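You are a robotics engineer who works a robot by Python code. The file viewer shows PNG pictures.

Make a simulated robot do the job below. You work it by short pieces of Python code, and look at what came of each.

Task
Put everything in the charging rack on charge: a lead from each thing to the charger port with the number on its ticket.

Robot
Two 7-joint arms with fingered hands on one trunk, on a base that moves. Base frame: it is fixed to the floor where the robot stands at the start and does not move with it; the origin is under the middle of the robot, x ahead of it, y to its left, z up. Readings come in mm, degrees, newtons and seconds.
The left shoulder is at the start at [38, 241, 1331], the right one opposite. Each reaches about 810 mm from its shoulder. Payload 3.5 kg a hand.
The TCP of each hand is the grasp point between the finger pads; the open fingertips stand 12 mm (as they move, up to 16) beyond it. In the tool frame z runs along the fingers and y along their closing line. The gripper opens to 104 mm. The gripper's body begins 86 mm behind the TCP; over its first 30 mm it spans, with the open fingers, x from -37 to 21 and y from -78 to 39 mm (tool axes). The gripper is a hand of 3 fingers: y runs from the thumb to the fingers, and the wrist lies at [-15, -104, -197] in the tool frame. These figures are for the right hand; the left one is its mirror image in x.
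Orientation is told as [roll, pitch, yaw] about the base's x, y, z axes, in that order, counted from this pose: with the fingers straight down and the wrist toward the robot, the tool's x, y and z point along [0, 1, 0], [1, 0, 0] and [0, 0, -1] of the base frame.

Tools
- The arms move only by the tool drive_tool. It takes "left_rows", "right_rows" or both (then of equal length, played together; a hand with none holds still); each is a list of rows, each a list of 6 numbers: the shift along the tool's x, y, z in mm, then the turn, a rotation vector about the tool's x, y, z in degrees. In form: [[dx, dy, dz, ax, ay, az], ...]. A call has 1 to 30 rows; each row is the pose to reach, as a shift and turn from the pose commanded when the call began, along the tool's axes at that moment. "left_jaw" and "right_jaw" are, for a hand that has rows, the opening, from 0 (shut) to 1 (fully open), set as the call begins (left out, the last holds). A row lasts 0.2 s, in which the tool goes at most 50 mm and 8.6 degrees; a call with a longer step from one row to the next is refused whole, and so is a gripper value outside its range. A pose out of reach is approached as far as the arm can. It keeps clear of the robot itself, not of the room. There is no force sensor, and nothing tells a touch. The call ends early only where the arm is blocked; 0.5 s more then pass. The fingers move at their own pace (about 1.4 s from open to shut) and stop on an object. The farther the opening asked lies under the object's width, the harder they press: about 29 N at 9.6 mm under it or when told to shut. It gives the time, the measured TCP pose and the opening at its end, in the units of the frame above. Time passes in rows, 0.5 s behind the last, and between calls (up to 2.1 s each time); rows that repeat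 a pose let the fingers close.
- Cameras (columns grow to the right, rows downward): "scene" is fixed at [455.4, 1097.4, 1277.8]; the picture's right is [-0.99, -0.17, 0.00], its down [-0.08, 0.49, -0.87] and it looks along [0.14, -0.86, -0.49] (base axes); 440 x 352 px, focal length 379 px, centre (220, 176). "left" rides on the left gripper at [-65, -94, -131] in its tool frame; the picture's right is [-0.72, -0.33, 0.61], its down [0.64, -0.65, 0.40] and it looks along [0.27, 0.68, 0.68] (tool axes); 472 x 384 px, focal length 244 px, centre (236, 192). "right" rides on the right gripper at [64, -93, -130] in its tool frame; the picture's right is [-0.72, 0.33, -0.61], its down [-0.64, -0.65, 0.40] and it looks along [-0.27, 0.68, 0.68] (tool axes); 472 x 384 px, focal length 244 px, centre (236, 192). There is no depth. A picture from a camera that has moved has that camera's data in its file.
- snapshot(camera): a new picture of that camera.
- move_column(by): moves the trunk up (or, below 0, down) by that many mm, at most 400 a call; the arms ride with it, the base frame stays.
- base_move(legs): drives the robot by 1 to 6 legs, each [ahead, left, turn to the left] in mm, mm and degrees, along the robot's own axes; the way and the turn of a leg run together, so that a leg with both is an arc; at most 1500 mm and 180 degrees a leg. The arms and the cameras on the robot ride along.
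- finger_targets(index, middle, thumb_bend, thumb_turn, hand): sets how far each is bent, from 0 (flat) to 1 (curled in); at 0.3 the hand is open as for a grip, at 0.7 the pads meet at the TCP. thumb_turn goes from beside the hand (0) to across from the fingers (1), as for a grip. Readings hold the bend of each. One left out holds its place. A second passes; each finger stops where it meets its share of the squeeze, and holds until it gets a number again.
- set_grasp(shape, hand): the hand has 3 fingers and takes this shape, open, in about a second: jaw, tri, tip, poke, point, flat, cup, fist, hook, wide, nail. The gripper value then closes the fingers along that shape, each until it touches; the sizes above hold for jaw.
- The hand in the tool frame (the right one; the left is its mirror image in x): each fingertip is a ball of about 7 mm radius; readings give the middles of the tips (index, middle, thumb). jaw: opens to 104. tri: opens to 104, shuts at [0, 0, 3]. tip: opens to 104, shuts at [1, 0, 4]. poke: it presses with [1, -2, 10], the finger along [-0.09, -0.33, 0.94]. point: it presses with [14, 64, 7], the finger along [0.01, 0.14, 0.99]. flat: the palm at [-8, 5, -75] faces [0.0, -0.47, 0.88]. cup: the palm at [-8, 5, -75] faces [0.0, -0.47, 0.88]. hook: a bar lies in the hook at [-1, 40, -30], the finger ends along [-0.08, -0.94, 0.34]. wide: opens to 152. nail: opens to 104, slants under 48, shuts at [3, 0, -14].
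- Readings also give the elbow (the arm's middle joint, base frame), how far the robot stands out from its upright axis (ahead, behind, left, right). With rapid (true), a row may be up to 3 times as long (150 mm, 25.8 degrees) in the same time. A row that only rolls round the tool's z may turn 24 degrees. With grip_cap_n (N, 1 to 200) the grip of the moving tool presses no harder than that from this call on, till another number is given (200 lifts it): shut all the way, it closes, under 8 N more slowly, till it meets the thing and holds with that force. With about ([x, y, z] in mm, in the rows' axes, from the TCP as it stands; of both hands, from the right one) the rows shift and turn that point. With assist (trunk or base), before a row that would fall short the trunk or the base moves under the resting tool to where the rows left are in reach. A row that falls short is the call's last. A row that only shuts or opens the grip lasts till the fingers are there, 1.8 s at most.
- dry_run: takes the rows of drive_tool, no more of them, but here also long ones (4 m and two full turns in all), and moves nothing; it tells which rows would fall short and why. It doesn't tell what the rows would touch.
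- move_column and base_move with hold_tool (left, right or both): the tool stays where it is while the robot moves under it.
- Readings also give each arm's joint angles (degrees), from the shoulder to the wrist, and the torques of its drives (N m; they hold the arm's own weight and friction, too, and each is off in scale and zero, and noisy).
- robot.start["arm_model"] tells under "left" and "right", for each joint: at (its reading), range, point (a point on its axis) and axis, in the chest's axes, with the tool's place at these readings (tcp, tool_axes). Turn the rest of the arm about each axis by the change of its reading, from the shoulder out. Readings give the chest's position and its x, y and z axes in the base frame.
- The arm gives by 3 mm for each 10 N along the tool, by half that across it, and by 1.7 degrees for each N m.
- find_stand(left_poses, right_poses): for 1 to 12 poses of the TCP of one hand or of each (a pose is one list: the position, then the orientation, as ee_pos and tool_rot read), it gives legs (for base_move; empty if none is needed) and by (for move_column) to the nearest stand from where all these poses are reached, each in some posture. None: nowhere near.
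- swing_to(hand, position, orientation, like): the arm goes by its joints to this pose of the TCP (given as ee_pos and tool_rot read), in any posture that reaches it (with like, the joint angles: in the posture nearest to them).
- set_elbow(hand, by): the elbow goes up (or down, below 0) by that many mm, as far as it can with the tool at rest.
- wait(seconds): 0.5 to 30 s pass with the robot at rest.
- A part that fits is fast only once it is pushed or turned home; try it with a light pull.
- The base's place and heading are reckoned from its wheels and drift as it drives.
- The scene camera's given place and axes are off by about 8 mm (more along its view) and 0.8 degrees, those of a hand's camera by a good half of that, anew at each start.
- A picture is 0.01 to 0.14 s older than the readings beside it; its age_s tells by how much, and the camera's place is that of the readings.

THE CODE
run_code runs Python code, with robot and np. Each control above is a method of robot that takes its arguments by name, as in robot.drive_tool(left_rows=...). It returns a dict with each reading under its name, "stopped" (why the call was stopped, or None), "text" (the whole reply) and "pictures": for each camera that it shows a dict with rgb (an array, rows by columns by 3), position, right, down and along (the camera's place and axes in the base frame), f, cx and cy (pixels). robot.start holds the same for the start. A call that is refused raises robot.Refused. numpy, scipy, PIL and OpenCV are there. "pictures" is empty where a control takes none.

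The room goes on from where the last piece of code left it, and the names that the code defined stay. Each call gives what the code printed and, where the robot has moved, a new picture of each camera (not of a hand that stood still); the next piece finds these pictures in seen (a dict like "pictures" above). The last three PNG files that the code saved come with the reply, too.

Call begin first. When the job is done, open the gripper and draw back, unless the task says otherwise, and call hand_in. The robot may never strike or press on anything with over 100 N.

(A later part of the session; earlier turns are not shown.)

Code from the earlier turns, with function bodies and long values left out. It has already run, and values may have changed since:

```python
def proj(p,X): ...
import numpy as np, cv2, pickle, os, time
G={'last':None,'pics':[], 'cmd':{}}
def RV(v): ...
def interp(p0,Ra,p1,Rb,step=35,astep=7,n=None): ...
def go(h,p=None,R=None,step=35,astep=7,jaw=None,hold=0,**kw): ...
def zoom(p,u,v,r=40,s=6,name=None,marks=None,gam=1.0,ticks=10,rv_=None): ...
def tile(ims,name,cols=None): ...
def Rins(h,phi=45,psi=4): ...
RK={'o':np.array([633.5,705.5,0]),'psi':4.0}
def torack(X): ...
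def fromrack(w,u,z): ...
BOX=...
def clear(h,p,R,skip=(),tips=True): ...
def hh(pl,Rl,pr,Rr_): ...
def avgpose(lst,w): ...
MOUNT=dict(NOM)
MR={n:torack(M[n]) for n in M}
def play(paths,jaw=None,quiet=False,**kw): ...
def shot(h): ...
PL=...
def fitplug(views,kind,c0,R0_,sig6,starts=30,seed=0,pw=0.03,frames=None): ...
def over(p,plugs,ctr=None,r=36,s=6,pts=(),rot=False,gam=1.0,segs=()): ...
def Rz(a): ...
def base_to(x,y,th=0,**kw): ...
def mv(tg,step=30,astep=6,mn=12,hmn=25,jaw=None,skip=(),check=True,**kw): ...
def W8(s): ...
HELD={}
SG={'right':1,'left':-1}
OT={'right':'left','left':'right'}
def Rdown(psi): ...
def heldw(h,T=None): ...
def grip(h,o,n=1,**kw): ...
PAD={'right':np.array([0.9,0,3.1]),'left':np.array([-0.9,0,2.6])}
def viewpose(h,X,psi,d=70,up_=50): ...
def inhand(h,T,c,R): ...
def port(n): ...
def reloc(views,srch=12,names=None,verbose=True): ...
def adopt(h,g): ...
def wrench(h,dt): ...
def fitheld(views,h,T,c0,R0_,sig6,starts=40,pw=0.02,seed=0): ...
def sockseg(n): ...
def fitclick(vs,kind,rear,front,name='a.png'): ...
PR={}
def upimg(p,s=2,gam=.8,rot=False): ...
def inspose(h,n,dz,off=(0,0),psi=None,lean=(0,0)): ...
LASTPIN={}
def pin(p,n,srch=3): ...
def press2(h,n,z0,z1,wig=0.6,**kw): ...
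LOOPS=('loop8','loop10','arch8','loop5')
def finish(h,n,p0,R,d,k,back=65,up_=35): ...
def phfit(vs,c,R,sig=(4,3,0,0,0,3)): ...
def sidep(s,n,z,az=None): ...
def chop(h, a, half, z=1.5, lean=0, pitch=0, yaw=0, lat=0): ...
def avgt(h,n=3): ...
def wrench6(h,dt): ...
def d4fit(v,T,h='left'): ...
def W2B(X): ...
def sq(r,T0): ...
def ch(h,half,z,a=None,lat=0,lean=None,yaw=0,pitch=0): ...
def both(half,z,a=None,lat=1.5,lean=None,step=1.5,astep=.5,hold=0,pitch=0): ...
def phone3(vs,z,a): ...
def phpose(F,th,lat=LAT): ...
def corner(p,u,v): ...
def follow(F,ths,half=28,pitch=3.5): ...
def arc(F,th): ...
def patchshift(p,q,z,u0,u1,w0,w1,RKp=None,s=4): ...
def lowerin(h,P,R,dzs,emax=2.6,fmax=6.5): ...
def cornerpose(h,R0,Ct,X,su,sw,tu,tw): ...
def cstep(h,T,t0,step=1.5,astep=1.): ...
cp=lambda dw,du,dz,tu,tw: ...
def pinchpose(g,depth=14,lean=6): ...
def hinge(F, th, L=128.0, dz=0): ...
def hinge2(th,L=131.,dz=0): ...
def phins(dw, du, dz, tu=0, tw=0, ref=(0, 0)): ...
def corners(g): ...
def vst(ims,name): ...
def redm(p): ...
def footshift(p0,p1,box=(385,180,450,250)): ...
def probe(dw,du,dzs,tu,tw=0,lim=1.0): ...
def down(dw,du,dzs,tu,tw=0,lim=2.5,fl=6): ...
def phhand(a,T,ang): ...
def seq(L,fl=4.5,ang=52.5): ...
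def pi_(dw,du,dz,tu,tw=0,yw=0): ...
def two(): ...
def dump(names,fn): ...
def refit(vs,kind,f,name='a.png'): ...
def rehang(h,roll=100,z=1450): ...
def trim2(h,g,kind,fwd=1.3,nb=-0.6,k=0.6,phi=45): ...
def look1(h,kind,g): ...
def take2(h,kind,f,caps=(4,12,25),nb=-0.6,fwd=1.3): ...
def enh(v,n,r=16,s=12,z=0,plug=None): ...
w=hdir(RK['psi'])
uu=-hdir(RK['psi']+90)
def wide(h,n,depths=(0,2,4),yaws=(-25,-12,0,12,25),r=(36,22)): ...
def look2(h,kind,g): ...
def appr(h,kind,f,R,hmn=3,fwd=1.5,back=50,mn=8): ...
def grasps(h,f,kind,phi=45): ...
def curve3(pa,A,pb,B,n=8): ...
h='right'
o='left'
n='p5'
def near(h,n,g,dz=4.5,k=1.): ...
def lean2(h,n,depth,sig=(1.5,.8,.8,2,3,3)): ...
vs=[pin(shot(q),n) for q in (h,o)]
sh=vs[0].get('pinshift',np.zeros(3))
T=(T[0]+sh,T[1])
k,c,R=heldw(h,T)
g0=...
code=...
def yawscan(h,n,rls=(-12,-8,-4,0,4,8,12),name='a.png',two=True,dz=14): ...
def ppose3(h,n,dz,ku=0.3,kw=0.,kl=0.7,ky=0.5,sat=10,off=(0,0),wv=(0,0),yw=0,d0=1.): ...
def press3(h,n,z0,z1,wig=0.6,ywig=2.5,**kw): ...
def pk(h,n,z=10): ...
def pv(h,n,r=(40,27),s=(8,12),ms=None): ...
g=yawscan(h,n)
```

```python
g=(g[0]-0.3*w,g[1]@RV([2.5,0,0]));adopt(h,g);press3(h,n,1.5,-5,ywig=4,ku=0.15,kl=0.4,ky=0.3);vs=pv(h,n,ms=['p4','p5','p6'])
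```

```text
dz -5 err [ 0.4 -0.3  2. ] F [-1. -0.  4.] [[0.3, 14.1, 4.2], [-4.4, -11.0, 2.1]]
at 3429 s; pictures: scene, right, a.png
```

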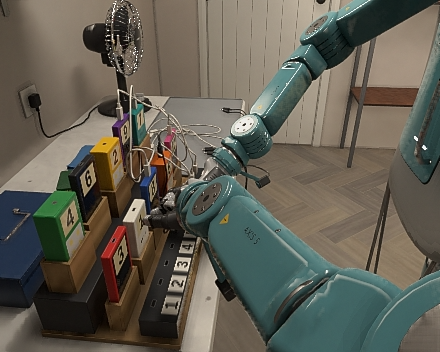

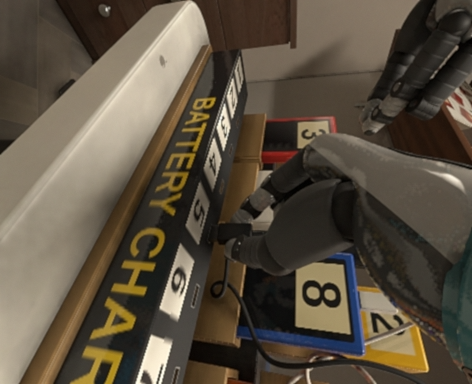

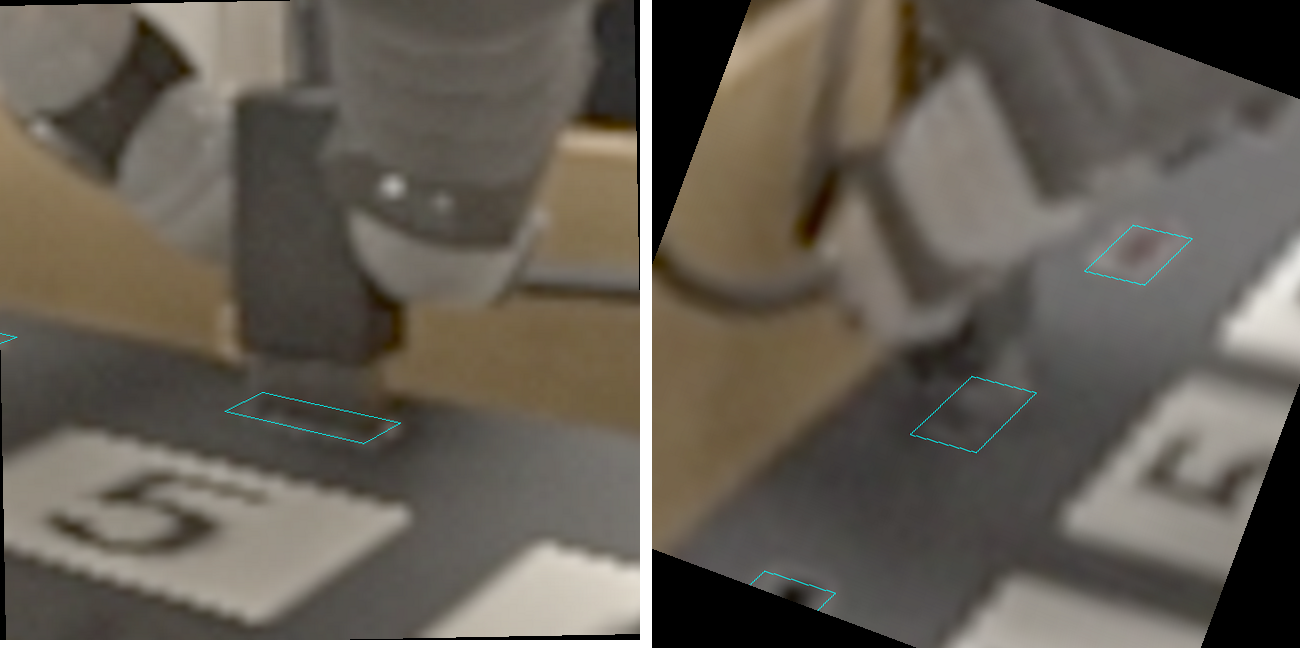

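```python
press3(h,n,-5,-10,ywig=3,ku=0.25,kl=0.6,ky=0.5,wig=0.7);vs=pv(h,n,ms=['p4','p5','p6'])
```

```text
dz -10 err [0.8 2.  3.3] F [1. 2. 8.] [[0.3, 14.1, 4.2], [-7.5, -9.0, 2.9]]
at 3433 s; pictures: scene, right, a.png
```

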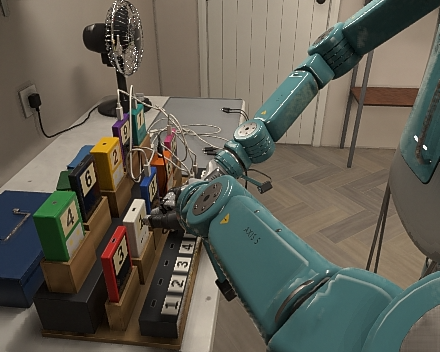

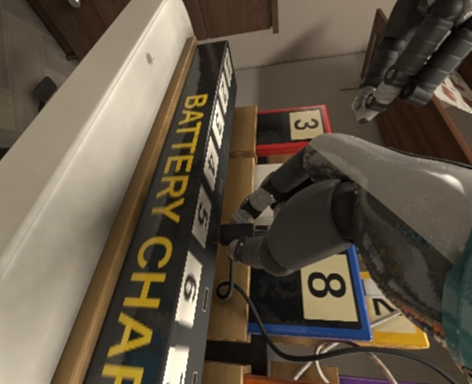

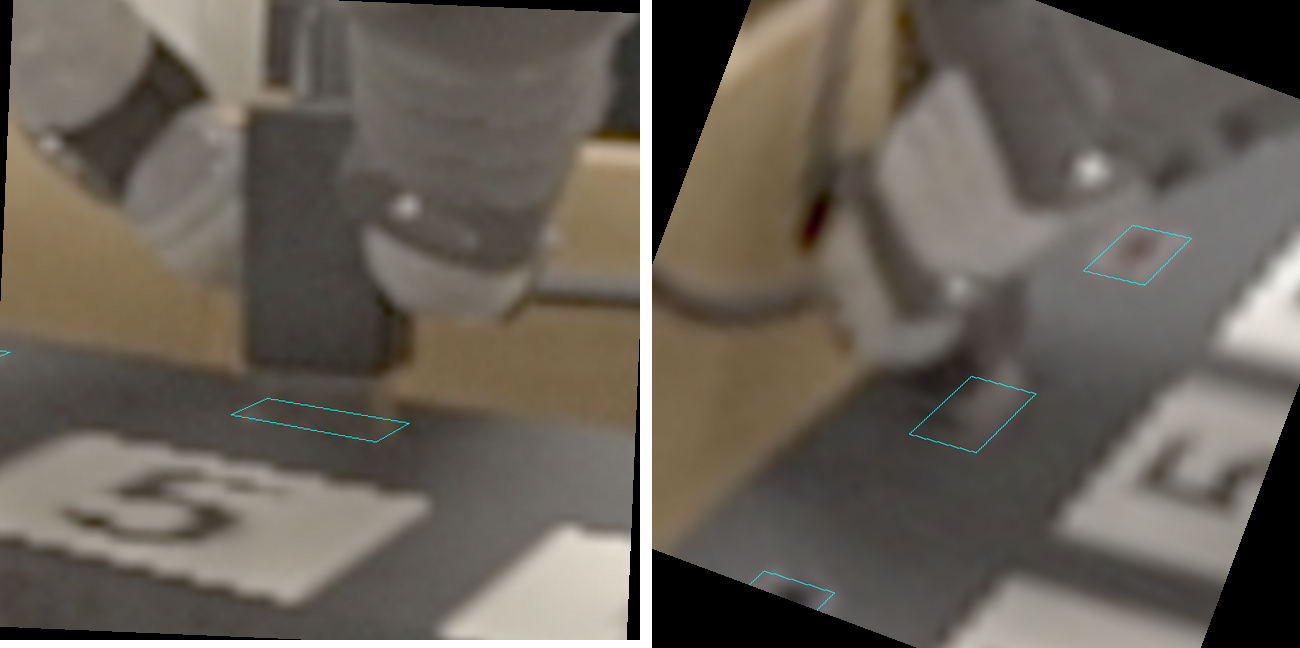

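```python
code='''
def rock(h,n,dz,amp=1.6,ya=3.,N=24,**kw):
    path=[ppose3(h,n,dz,wv=amp*min(1,2.5*min(k,N-k+1)/N)*np.array([np.cos(k*np.pi/4),np.sin(k*np.pi/4)]),yw=ya*np.sin(k*np.pi/2.7)*(k<N),**kw) for k in range(1,N+1)]+[ppose3(h,n,dz,**kw)]
    r=play({h:path});print('rock',dz,'err',(G['meas'][h][0]-G['cmd'][h][0]).round(1),'F',wrench(h,np.array(r[h+'_joint torques'])-PR['t0']).round(0),r[h+'_fingertips'][0::2])
'''
open('/workdir/lib32.py','a').write(code);exec(code)
rock(h,n,-10,ku=0.25,kl=0.6,ky=0.5);vs=pv(h,n,ms=['p4','p5','p6'])
```

```text
rock -10 err [-1.6  2.1  1.9] F [-2. -0.  6.] [[2.1, 14.9, 4.2], [-5.6, -9.7, 1.7]]
at 3438 s; pictures: scene, a.png
```

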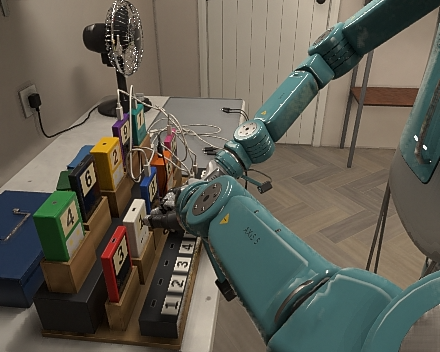

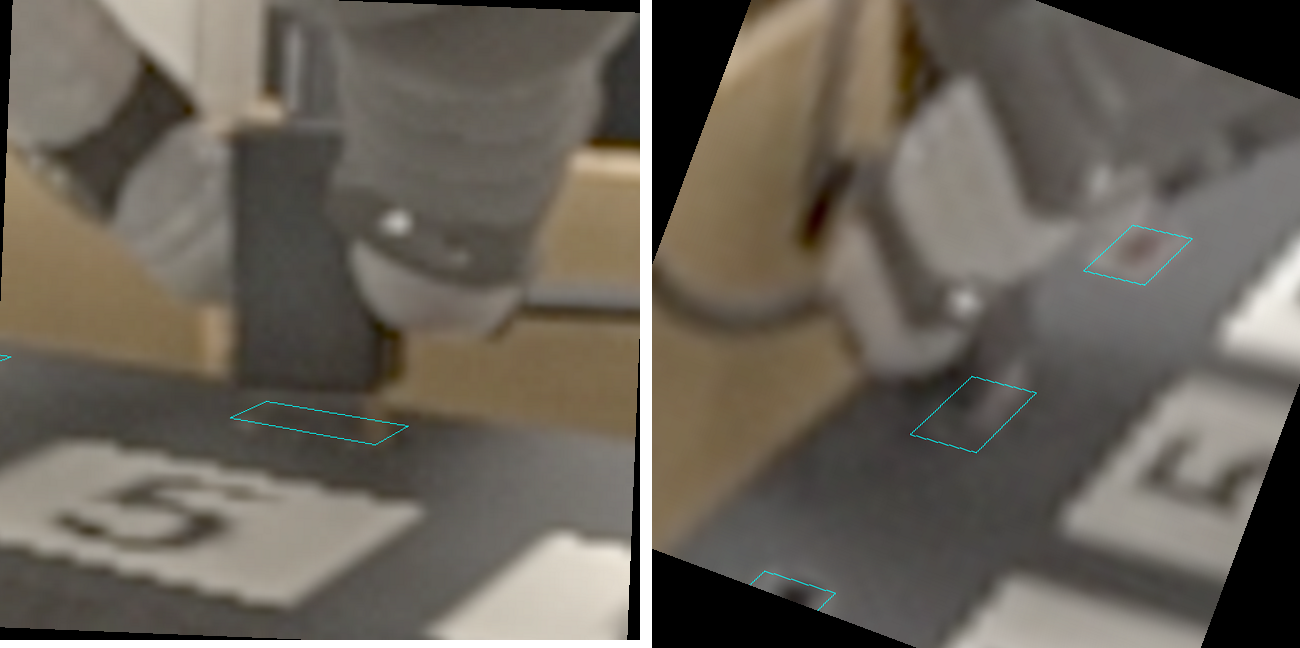

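```python
kw_=dict(ku=0.25,kl=0.6,ky=0.5,sat=9)
print(clear(h,*ppose3(h,n,-16,**kw_),skip=LOOPS,tips=False),torack(G['cmd'][h][0]+G['cmd'][h][1]@MOUNT[h][0]))
press3(h,n,-10,-13,ywig=2.5,wig=1.2,**kw_);rock(h,n,-13,N=16,amp=1.4,**kw_);vs=pv(h,n,ms=['p4','p5','p6'])
```

```text
(17.6, 'charger', 2) [-165.35  263.52  840.92]
dz -13 err [-0.4  2.3  5.9] F [2. 3. 7.] [[2.1, 14.9, 4.2], [-7.4, -7.5, 1.8]]
rock -13 err [-1.2  2.5  3.9] F [-1.  2.  7.] [[2.1, 14.9, 4.2], [-7.8, -8.6, 2.3]]
at 3444 s; pictures: scene, a.png
```

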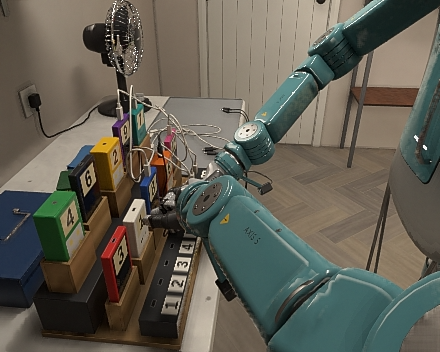

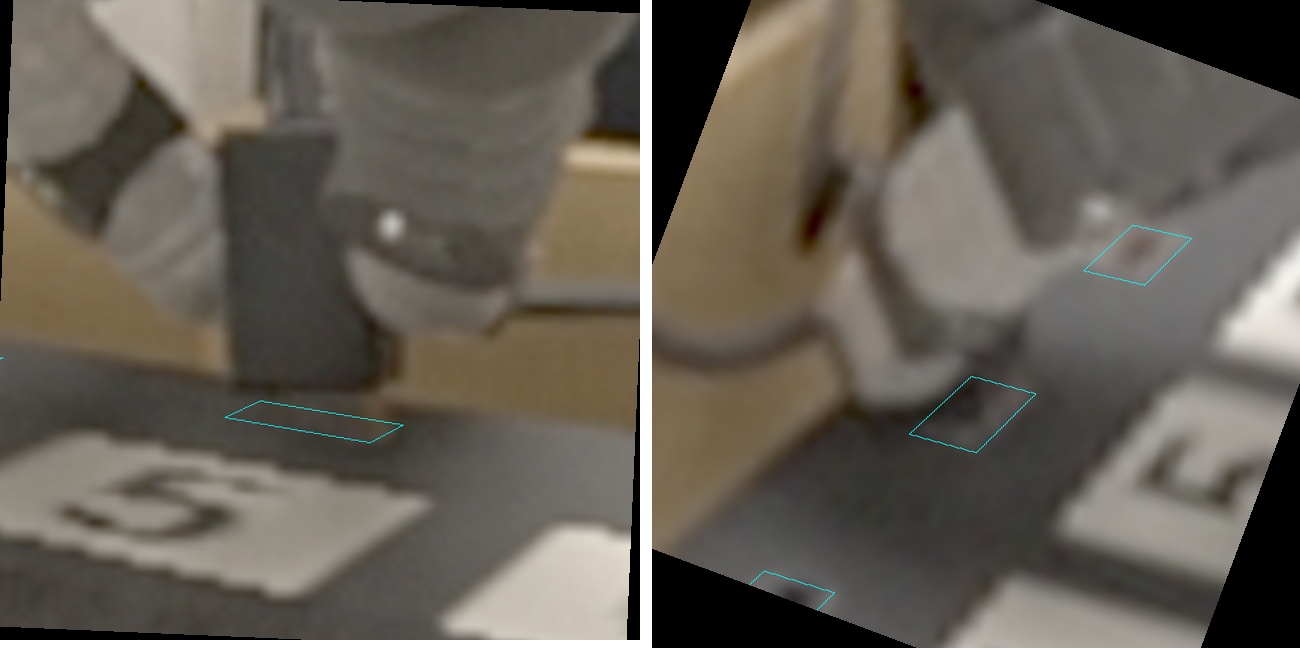

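```python
code='''
def nominal(h,kind,fwd=2.,nb=-0.3,phi=45):
    a=np.array([SG[h]*np.cos(np.radians(phi)),0,np.sin(np.radians(phi))]);y=np.array([0,1.,0]);n=np.array([-SG[h]*a[2],0,SG[h]*a[0]])
    HELD[h]=(kind,PAD[h]+fwd*a+nb*n,np.array([a,y,np.cross(a,y)]).T)
def standfit(h,n,kind,gap):
    vs=[pin(shot(q),n) for q in (h,OT[h])];PL['_']=dict(PL[kind],tl=0.02,tw=0.02,tt=0.02);L=PL[kind]['L']/2
    g=fitplug(vs,'_',port(n)+[0,0,L+gap],Rdown(RK['psi']),[1.5,.7,.7,2*(kind!='B'),2.5,2.5],20,pw=0.02);Rr=Rz(-RK['psi'])@g[1];e=torack(g[0])-MR[n]
    T=(vs[0]['T'][0]+vs[0].get('pinshift',0),vs[0]['T'][1])
    print('ctr',e.round(1),'gap %.1f lean(w,u) %.1f %.1f'%(e[2]-L,np.degrees(Rr[0,0]),-np.degrees(Rr[1,0])),g[2],inhand(h,T,g[0],g[1]))
    tile([over(v,[('_',g[0],g[1])],port(n)+[0,0,14],r=r_,s=s,rot=True,gam=.5,segs=sockseg(n)) for v,r_,s in zip(vs,(36,24),(8,12))],'a.png');return g
'''
open('/workdir/lib32.py','a').write(code);exec(code)
go(h,*ppose3(h,n,-9,**kw_),step=1.5);grip(h,(16+12)/104,grip_cap_n=200)
nominal(h,'A');go(h,*inspose(h,n,-5),step=2,astep=3);LASTPIN.clear();g=standfit(h,n,'A',4)
```

```text
no pin in right
no pin in left
ctr [ 0.4  0.2 14.1] gap 1.7 lean(w,u) -1.7 0.8 2.04 {'fwd': 4.2, 'y': -0.1, 'n': -0.6, 'phi': 43.3, 'skew': -1.0, 'roll': 2.0}
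at 3447 s; pictures: scene, right, a.png
```

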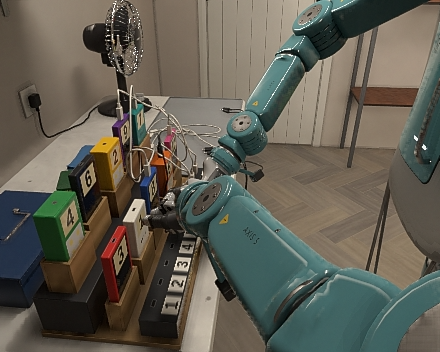

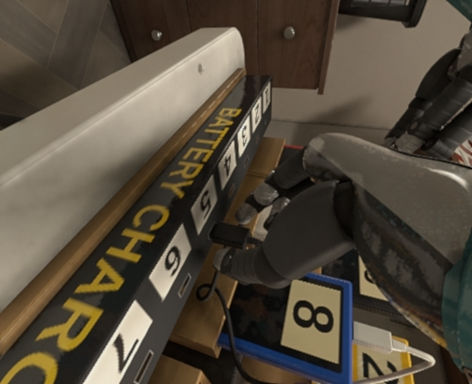

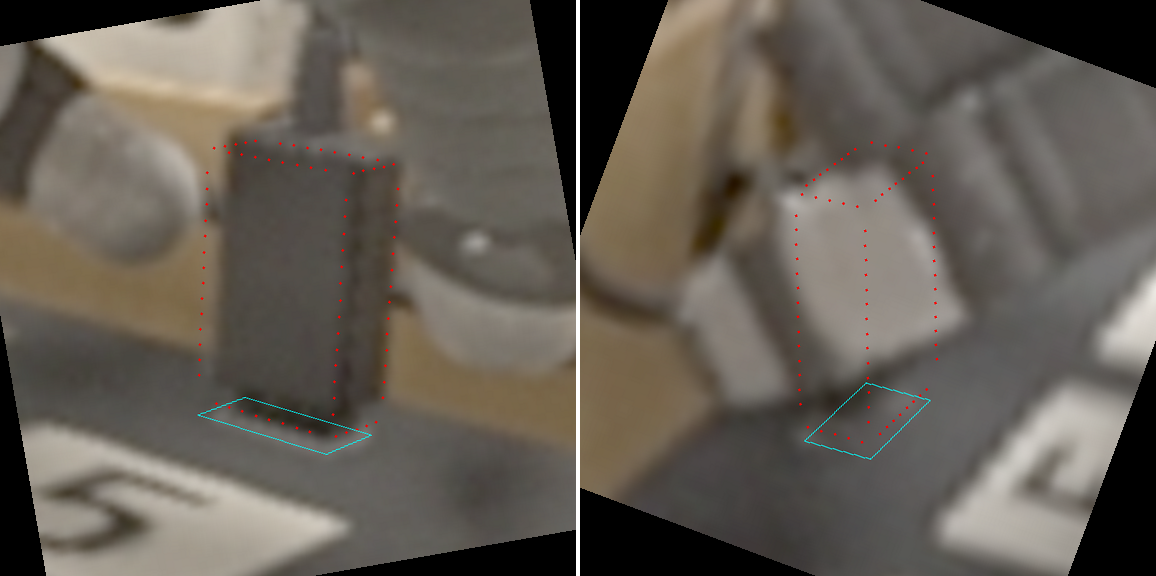

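```python
go(h,*inspose(h,n,-5,(0.4,0.6)),step=1.5)
for cap in (4,12,30): grip(h,0.0,grip_cap_n=cap)
r=W8(.5);print(r['right_fingertips']);PR['t0']=np.array(r['right_joint torques'])
kw_=dict(ku=0.28,kl=0.7,ky=0.5,sat=9,d0=5.,off=np.array([0.3,0.3]))
press3(h,n,-5,-11,ywig=1.5,wig=0.8,**kw_);press3(h,n,-11,-15,ywig=1.5,wig=0.8,**kw_);vs=pv(h,n,ms=['p4','p5','p6'])
```

```text
[[0.8, 11.6, 3.7], [-9.5, -1.9, -59.3], [-0.1, -12.9, 2.2]]
dz -11 err [0.8 1.4 3.7] F [1. 2. 7.] [[0.8, 11.6, 3.7], [-2.1, -11.7, 1.6]]
dz -15 err [-0.9  2.6  4.4] F [2. 2. 8.] [[0.8, 11.9, 4.1], [-4.2, -12.0, 2.6]]
at 3457 s; pictures: scene, right, a.png
```

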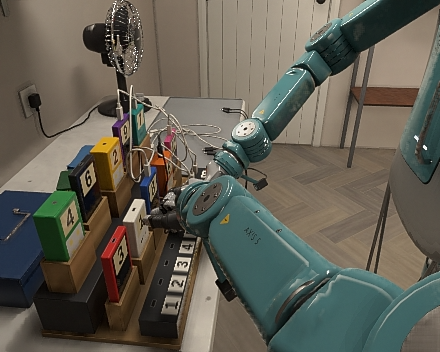

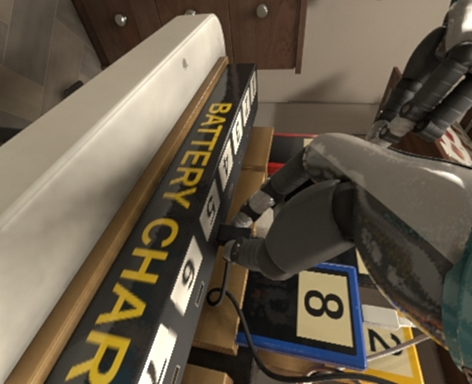

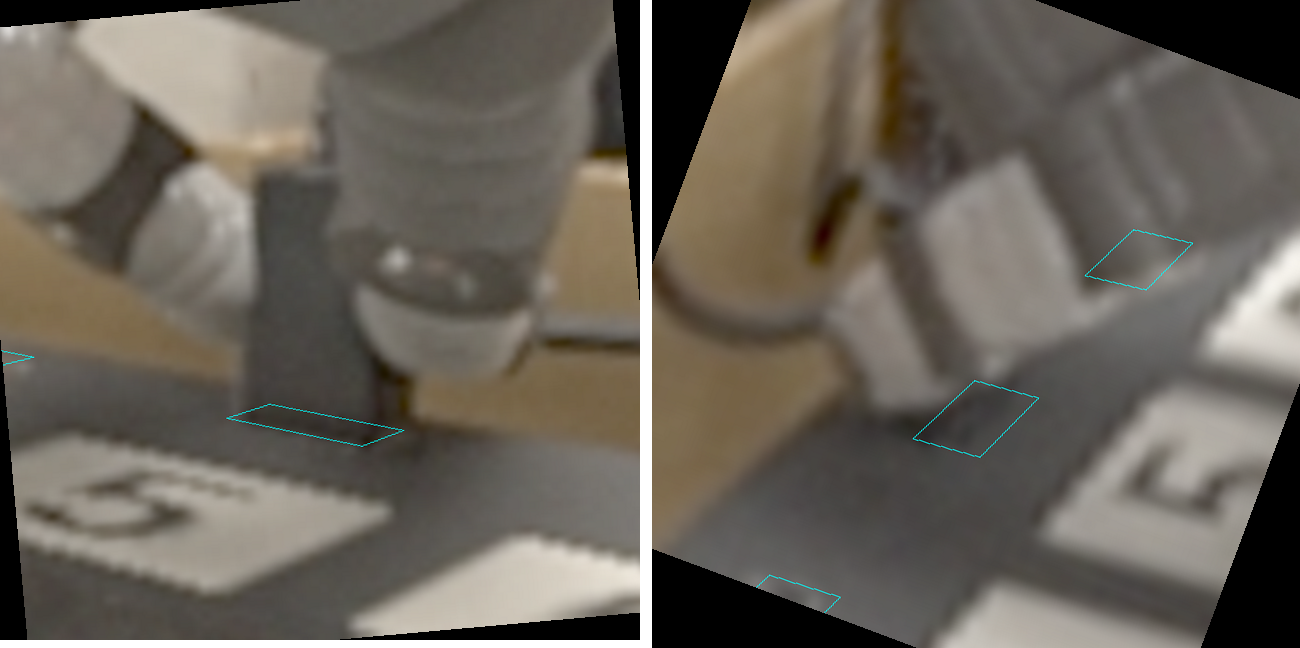

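```python
kw_.update(ku=0.15,kl=0.55);press3(h,n,-15,-18.5,ywig=1,wig=0.8,**kw_)
p0,Rc=G['cmd'][h];ims=finish(h,n,p0,Rc,-7,'A',back=60,up_=40);BOX['p5']=([-5,175,790],[5,193,826]);tile(ims,'a.png',2)
open('/workdir/notes.txt','a').write('p5 replugged t=3465. A plug: yaw errors wedge it at 2mm; rock() helps; regrip nominal then press3.\n')
```

```text
dz -18.5 err [-0.3  1.8  6.8] F [-2. -1. 13.] [[0.8, 11.9, 4.1], [-4.2, -12.0, 2.6]]
unloaded [-0.3  1.8  1.6]
p5 seat offset (w,u,z) [ 2.2  0.6 -0.1] 2.07
at 3467 s; pictures: scene, right, a.png
```

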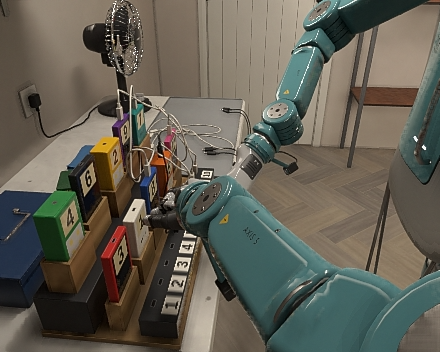

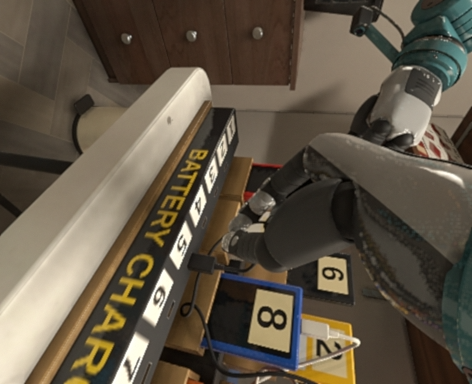

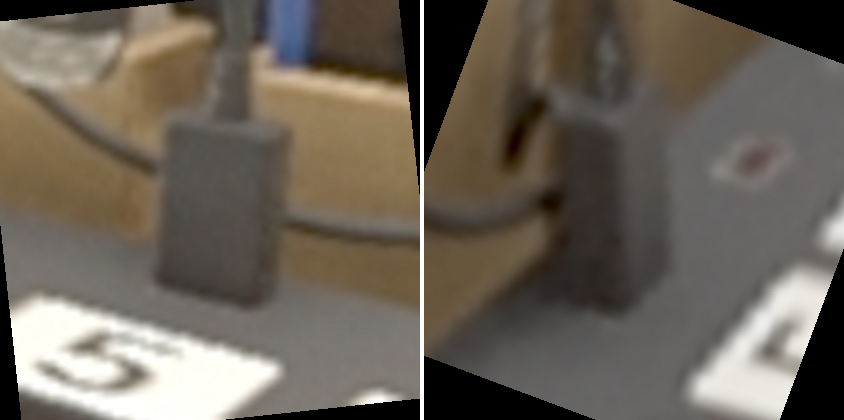

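```python
Rl=Rins('left',45,RK['psi']-15);Rr_=Rins('right',45,RK['psi']+10)
mv({'right':[(fromrack(-90,220,920),None),(fromrack(-80,330,1010),Rr_),(fromrack(-60,400,1020),Rr_)],'left':[(fromrack(-40,50,980),None),(fromrack(-60,120,1010),Rl),(fromrack(-60,215,1010),Rl)]},step=14,skip=LOOPS,hmn=15)
base_to(110,450,hold_tool='both')
vs=[shot('left'),shot('right')];reloc(vs,10)
tile([zoom(vs[0],315,225,50,8,ticks=10,gam=.9),zoom(vs[1],155,215,50,8,ticks=10,gam=.9)],'a.png')
```

```text
reloc n 4 shift [-0.38 -0.58  0.21 -0.36] err med/max 0.36 0.45
reloc n 4 shift [-0.06 -0.08  0.06  0.03] err med/max 0.35 0.45
at 3476 s; pictures: scene, right, left, a.png
```

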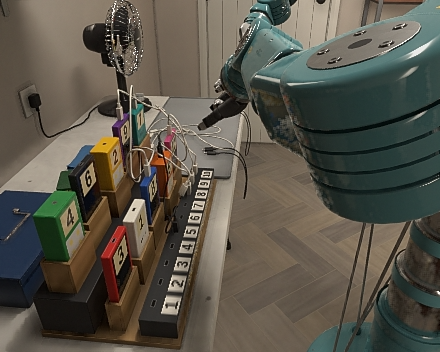

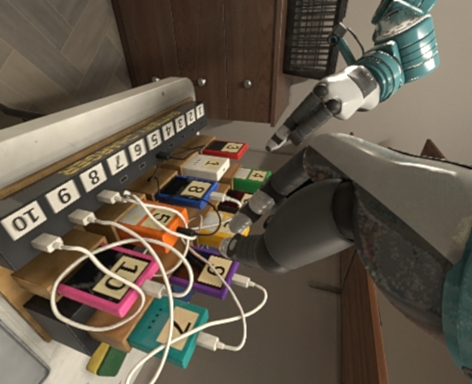

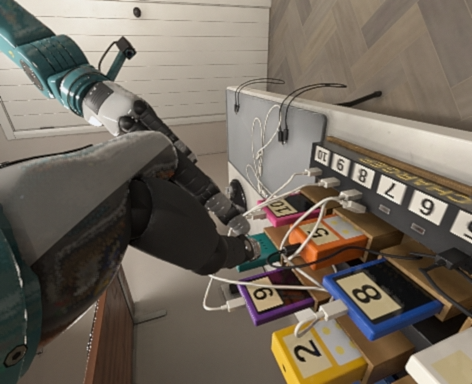

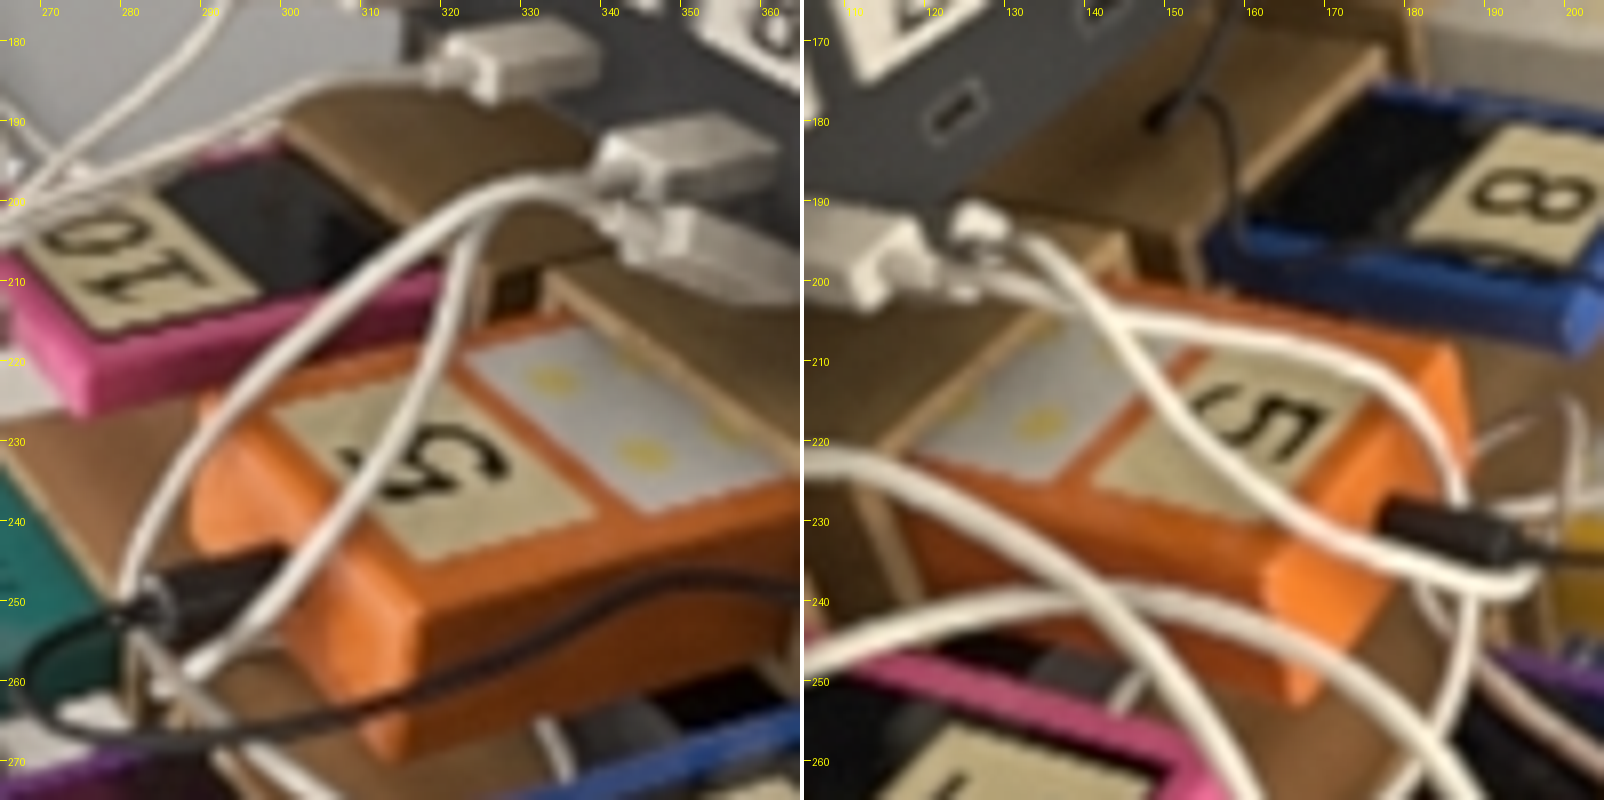

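```python
h='right';o='left'
Xc=fromrack(19,326.5,879);Rc_=Rins('right',42,RK['psi']+2);pc=Xc+Rc_@np.array([0,0,1.5])
print(clear(h,pc,Rc_,LOOPS),hh(*G['cmd']['left'],pc,Rc_))
mv({o:(fromrack(-70,170,960),Rins('left',35,RK['psi']-25)),h:(pc-70*Rc_[:,2]+[0,0,10],Rc_)},step=12,skip=LOOPS,jaw={h:0.16})
mv({h:(pc-22*Rc_[:,2],Rc_)},step=8,skip=LOOPS,mn=0)
vs=[shot('left'),shot('right')]
pts=[fromrack(*p) for p in ((3,324,862),(15,326,875),(30,327,888),(44,323,902))]
tile([over(v,[],Xc,r=r_,s=s,pts=pts,gam=.7) for v,r_,s in zip(vs,(45,60),(8,6))],'a.png')
```

```text
(4.1, 'front', 13) 71.79374852221176
at 3480 s; pictures: scene, right, left, a.png
```

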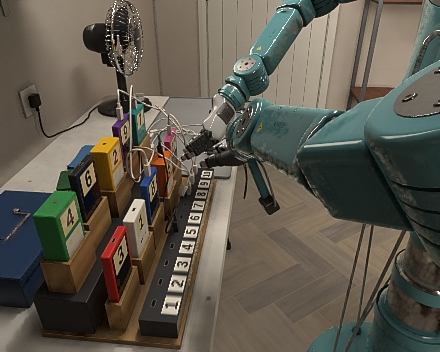

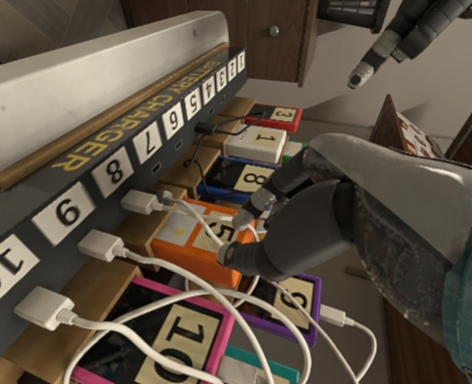

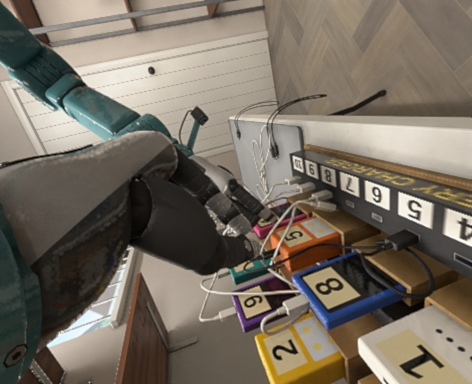

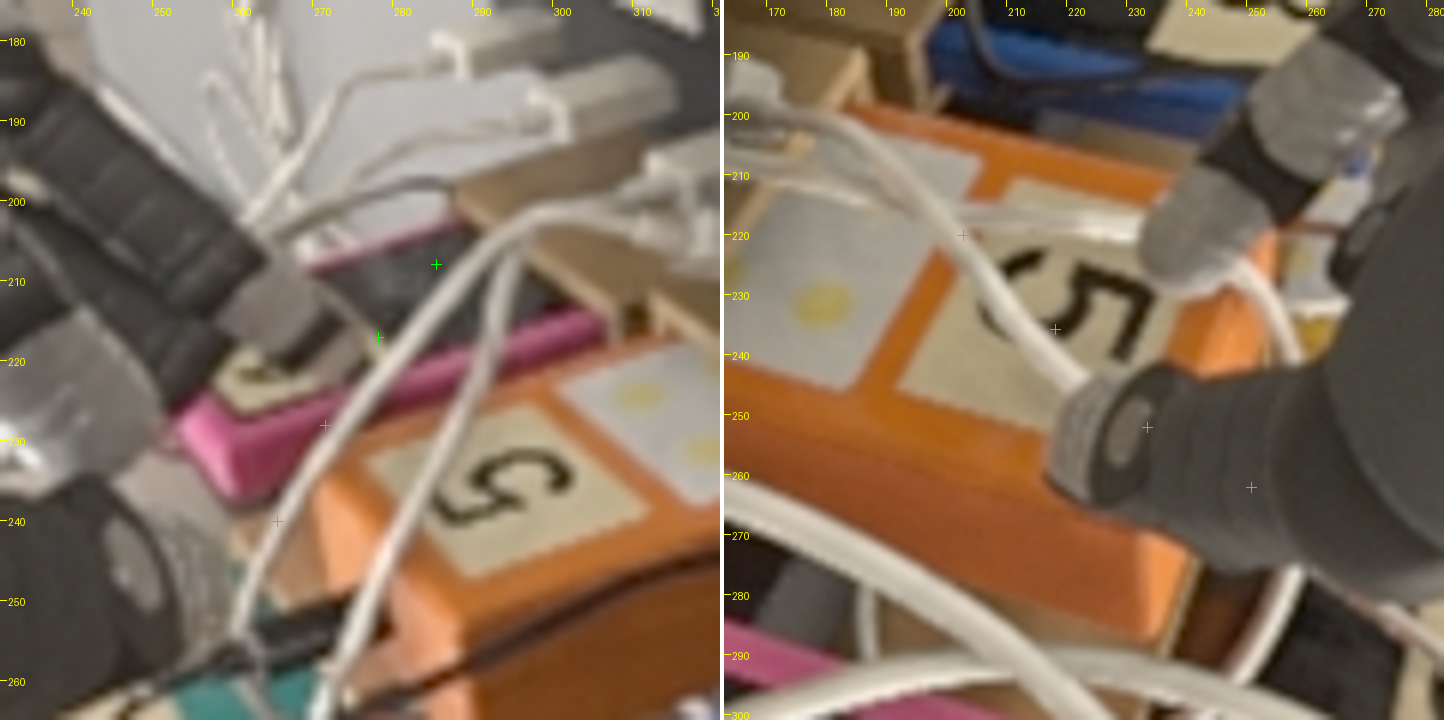

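```python
pc=pc+Rc_[:,2]*2.0-0.7*uu
mv({h:(pc,Rc_)},step=6,check=False);r=grip(h,0.0,grip_cap_n=14);print(r['right_fingertips'])
mv({h:(pc+[0,0,22]-6*w+4*uu,Rc_)},step=5,check=False)
vs=[shot('left'),shot('right')]
tile([over(v,[],fromrack(10,320,860),r=r_,s=s,gam=.7) for v,r_,s in zip(vs,(60,90),(6,4))],'a.png')
```

```text
[[1.3, 6.1, 4.2], [-9.0, -4.2, -46.8], [0.4, -6.6, 3.3]]
at 3484 s; pictures: scene, right, a.png
```

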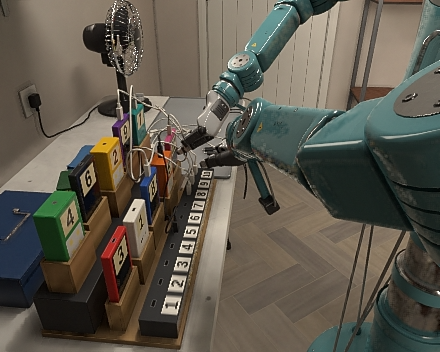

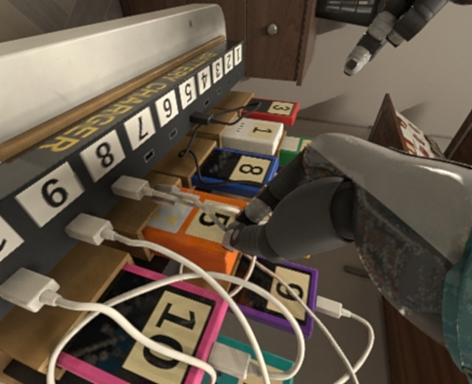

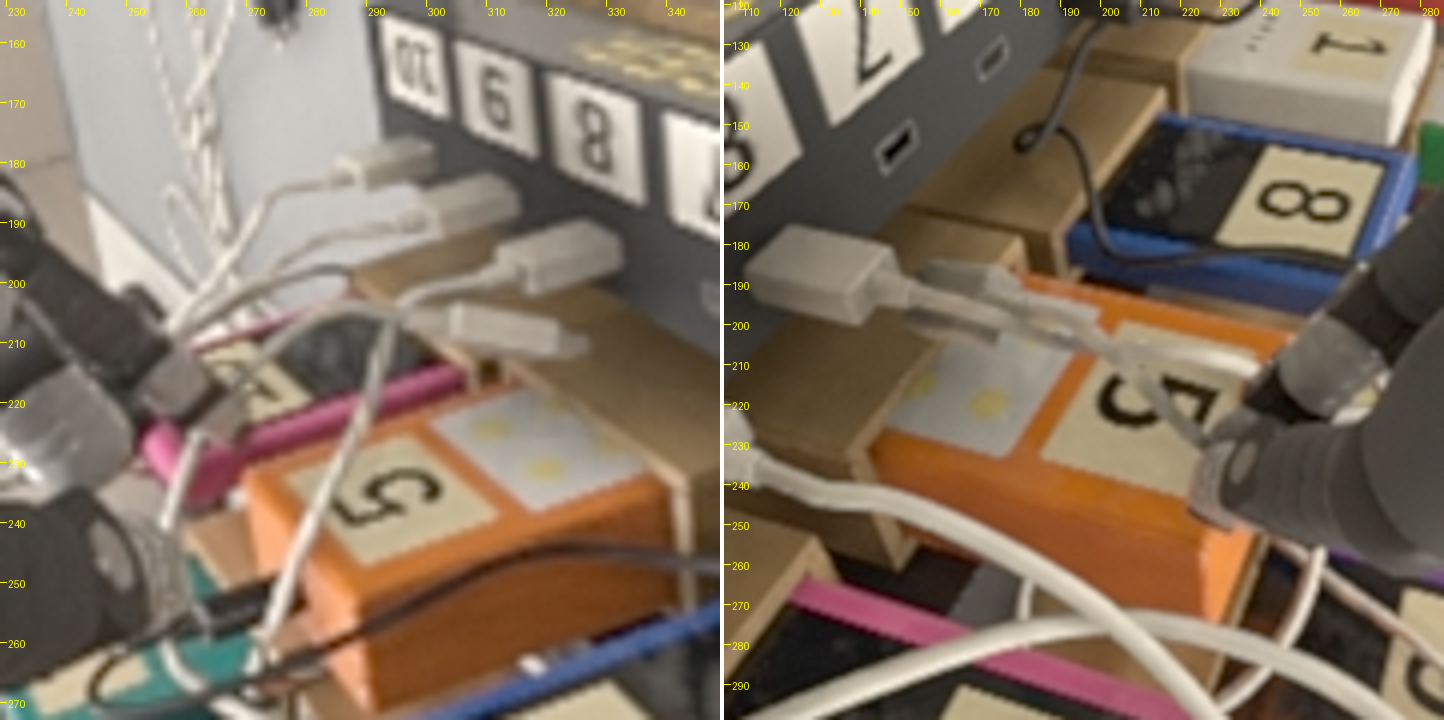

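```python
t0=np.array(G['last']['right_joint torques'])
for P in ((0,318,935),(5,315,980),(15,315,1030),(-10,315,1065)):
    r=mv({h:(fromrack(*P),Rc_)},step=8,skip=LOOPS,mn=0);print(wrench(h,np.array(r['right_joint torques'])-t0).round(1));t0=np.array(r['right_joint torques'])
W8(1);vs=[shot('left'),shot('right')];tile([upimg(v,2,rot=True) for v in vs],'a.png',2)
```

```text
[-1.2 -1.7  1.3]
[-1.9 -0.9  0.4]
[-2.9 -1.6  2.1]
[0.5 1.5 0. ]
at 3492 s; pictures: scene, right
```

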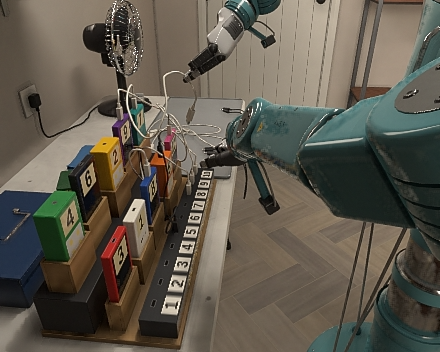

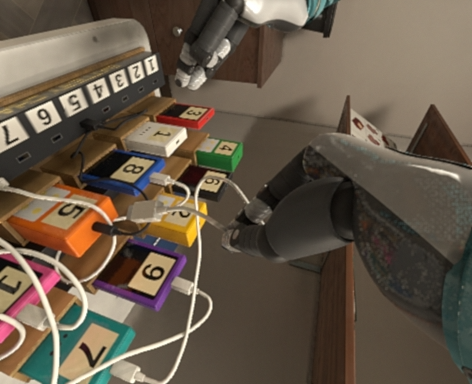

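```python
Rc2=Rins('right',42,RK['psi']+45);mv({h:(fromrack(-45,300,1075),Rc2)},step=8,astep=4,skip=LOOPS);W8(3)
vr=shot('right');X=fromrack(-50,303,990);vl=[]
for ps_ in (-40,-10):
    p,R=viewpose('left',X,ps_,d=85,up_=30);print(hh(p,R,*G['cmd']['right']))
    mv({'left':(p,R)},step=12,skip=LOOPS,hmn=15);W8(1);vl.append(shot('left'))
vl.append(shot('right'))
tile([zoom(v,*proj(v,X),42,6,ticks=10,gam=.8) for v in vl],'a.png')
```

```text
62.84354474048608
54.67463322796765
at 3504 s; pictures: scene, right, left, a.png
```

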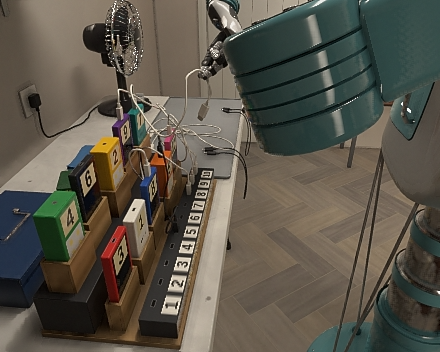

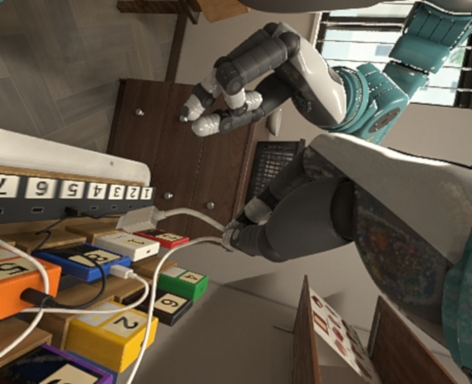

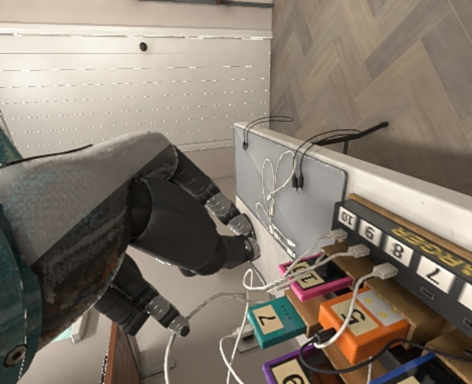

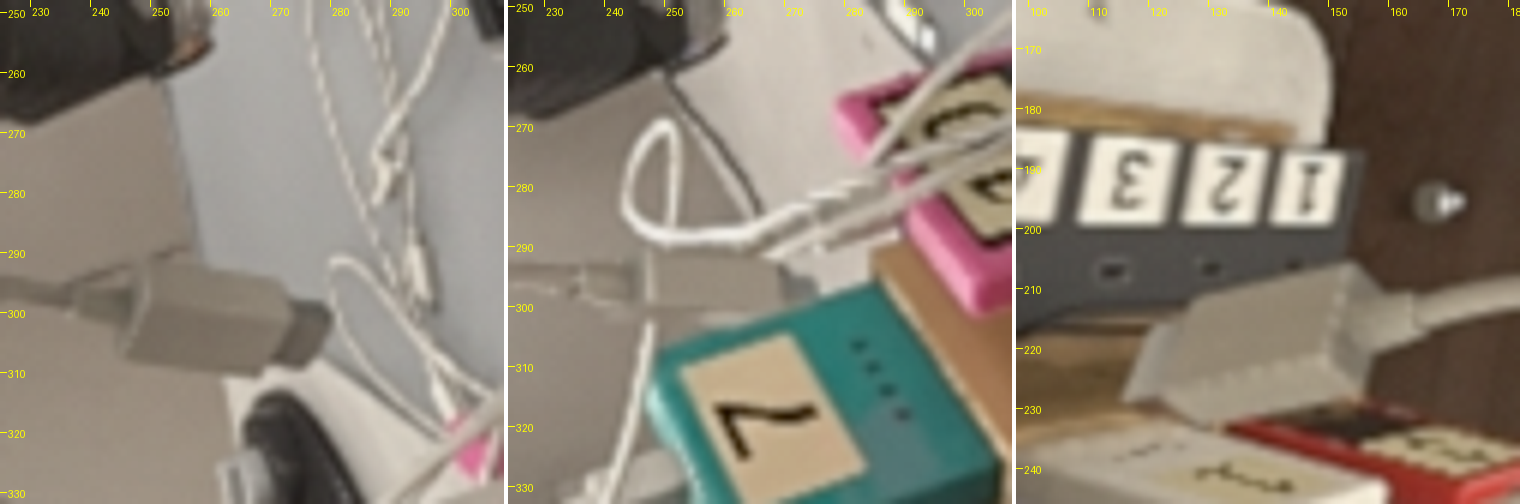

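```python
f=fitclick(vl,'A',[(246.5,299.5),(245.5,296.5),(154,216.5)],[(270,302.5),(269,297.5),(126,222)])
L=grasps('left',f,'A');print(torack(f[0]))
```

```text
A L 25.9 [0.9, 0.77, 0.45] [2.04, 1.87, 0.67] c [604.61 442.26 999.28] axis [ 0.36  0.12 -0.92] az 67 [1.76, 1.95, 2.13, 2.1, 2.18, 2.04] 2.21
1 [ 29.  16. 152.] z [-0.01 -0.54 -0.84] ik 0.2 3 clr (78.1, 'd9plug', 9) hh -2
-1 [ 61. -16. -28.] z [ 0.53  0.71 -0.47] ik 0.0 10 clr (84.6, 'd5plug', 11) hh 20
[-39.98 309.08 999.22]
at 3504 s; pictures: a.png
```

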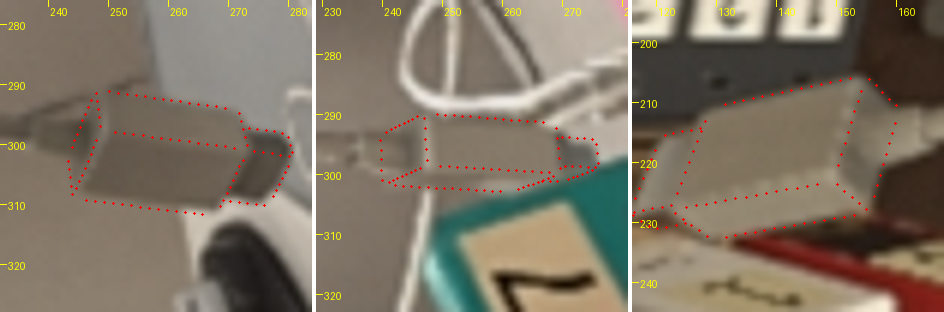

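```python
tp,tR=G['cmd']['right'];dl=-42;newp=fromrack(-55,290,1080)
c=newp+Rz(dl)@(f[0]-tp);Rp=Rz(dl)@f[1]
mv({'left':viewpose('left',c,-35,d=100,up_=10)},step=12,skip=LOOPS,hmn=15)
mv({'right':(newp,Rz(dl)@tR)},step=8,astep=4,skip=LOOPS,hmn=15);W8(3)
vl=[shot('left')];mv({'left':(c+Rz(5)@np.array([-90,-10,-5]),Rins('left',30,5))},step=14,skip=LOOPS,hmn=10);W8(1);vl+=[shot('left'),shot('right')]
f=fitplug(vl,'A',c,Rp,[4,4,4,8,5,5],90,pw=0.01);f=fitplug(vl,'A',f[0],f[1],[1,1,1,5,3,3],14,pw=0.01);print(f[0]-c,f[2])
tile([over(v,[('A',f[0],f[1])],r=30,s=8,gam=.7) for v in vl],'a.png');L=grasps('left',f,'A')
```

```text
[ 0.35  4.61 -0.82] 2.19
1 [ 27.  13. 116.] z [-0.31 -0.38 -0.87] ik 3.4 0 clr (81.3, 'd9plug', 9) hh -3
-1 [ 63. -13. -64.] z [ 0.85  0.31 -0.44] ik 0.0 29 clr (103.7, 'd5plug', 11) hh 22
at 3514 s; pictures: scene, right, left, a.png
```

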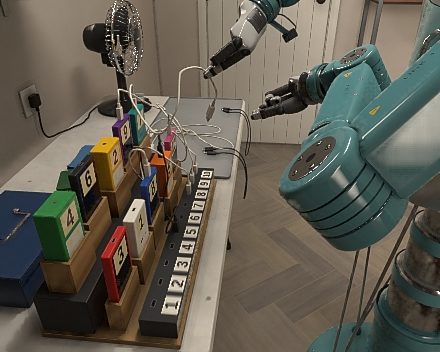

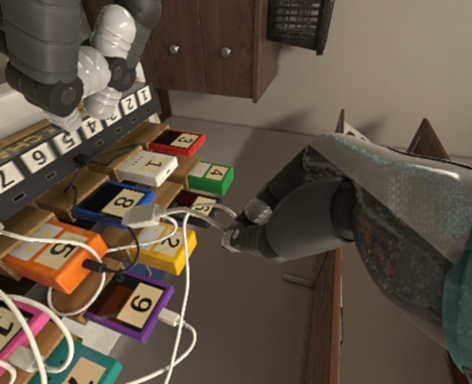

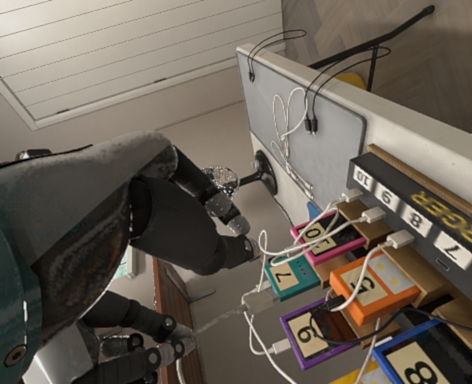

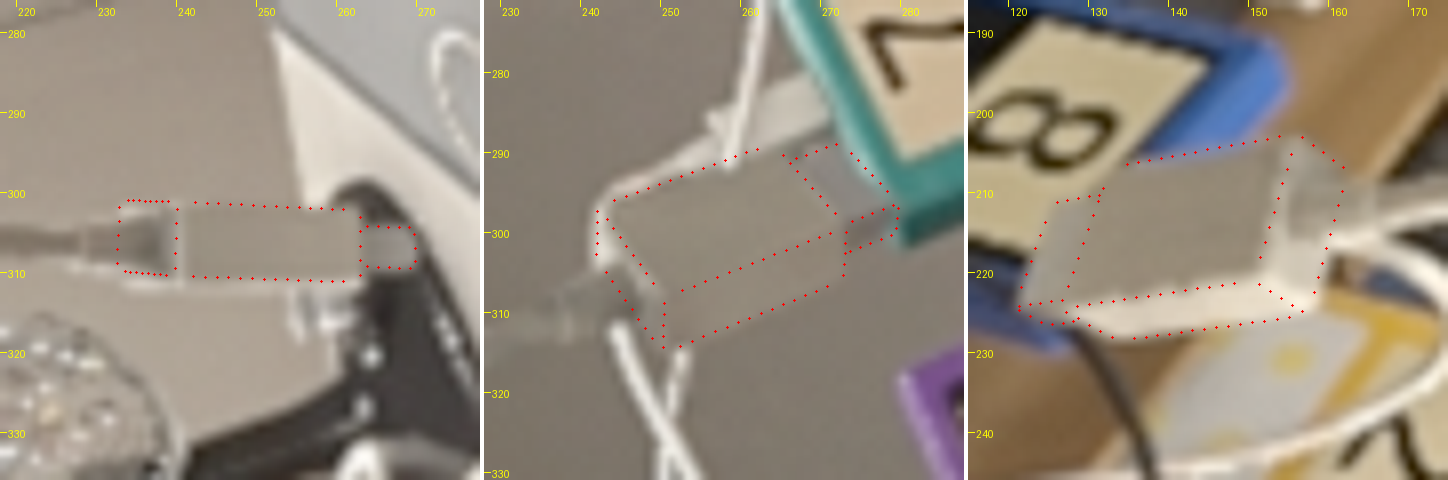

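```python
g,ims=appr('left','A',f,L[1]);tile(ims,'a.png')
```

```text
one {'fwd': 2.6, 'y': 0.2, 'n': -0.4, 'phi': 45.5, 'skew': -0.1, 'roll': 1.7} 1.72
two {'fwd': 2.9, 'y': 0.5, 'n': -0.1, 'phi': 45.8, 'skew': -0.1, 'roll': 0.8} 1.27
at 3518 s; pictures: scene, left, a.png
```

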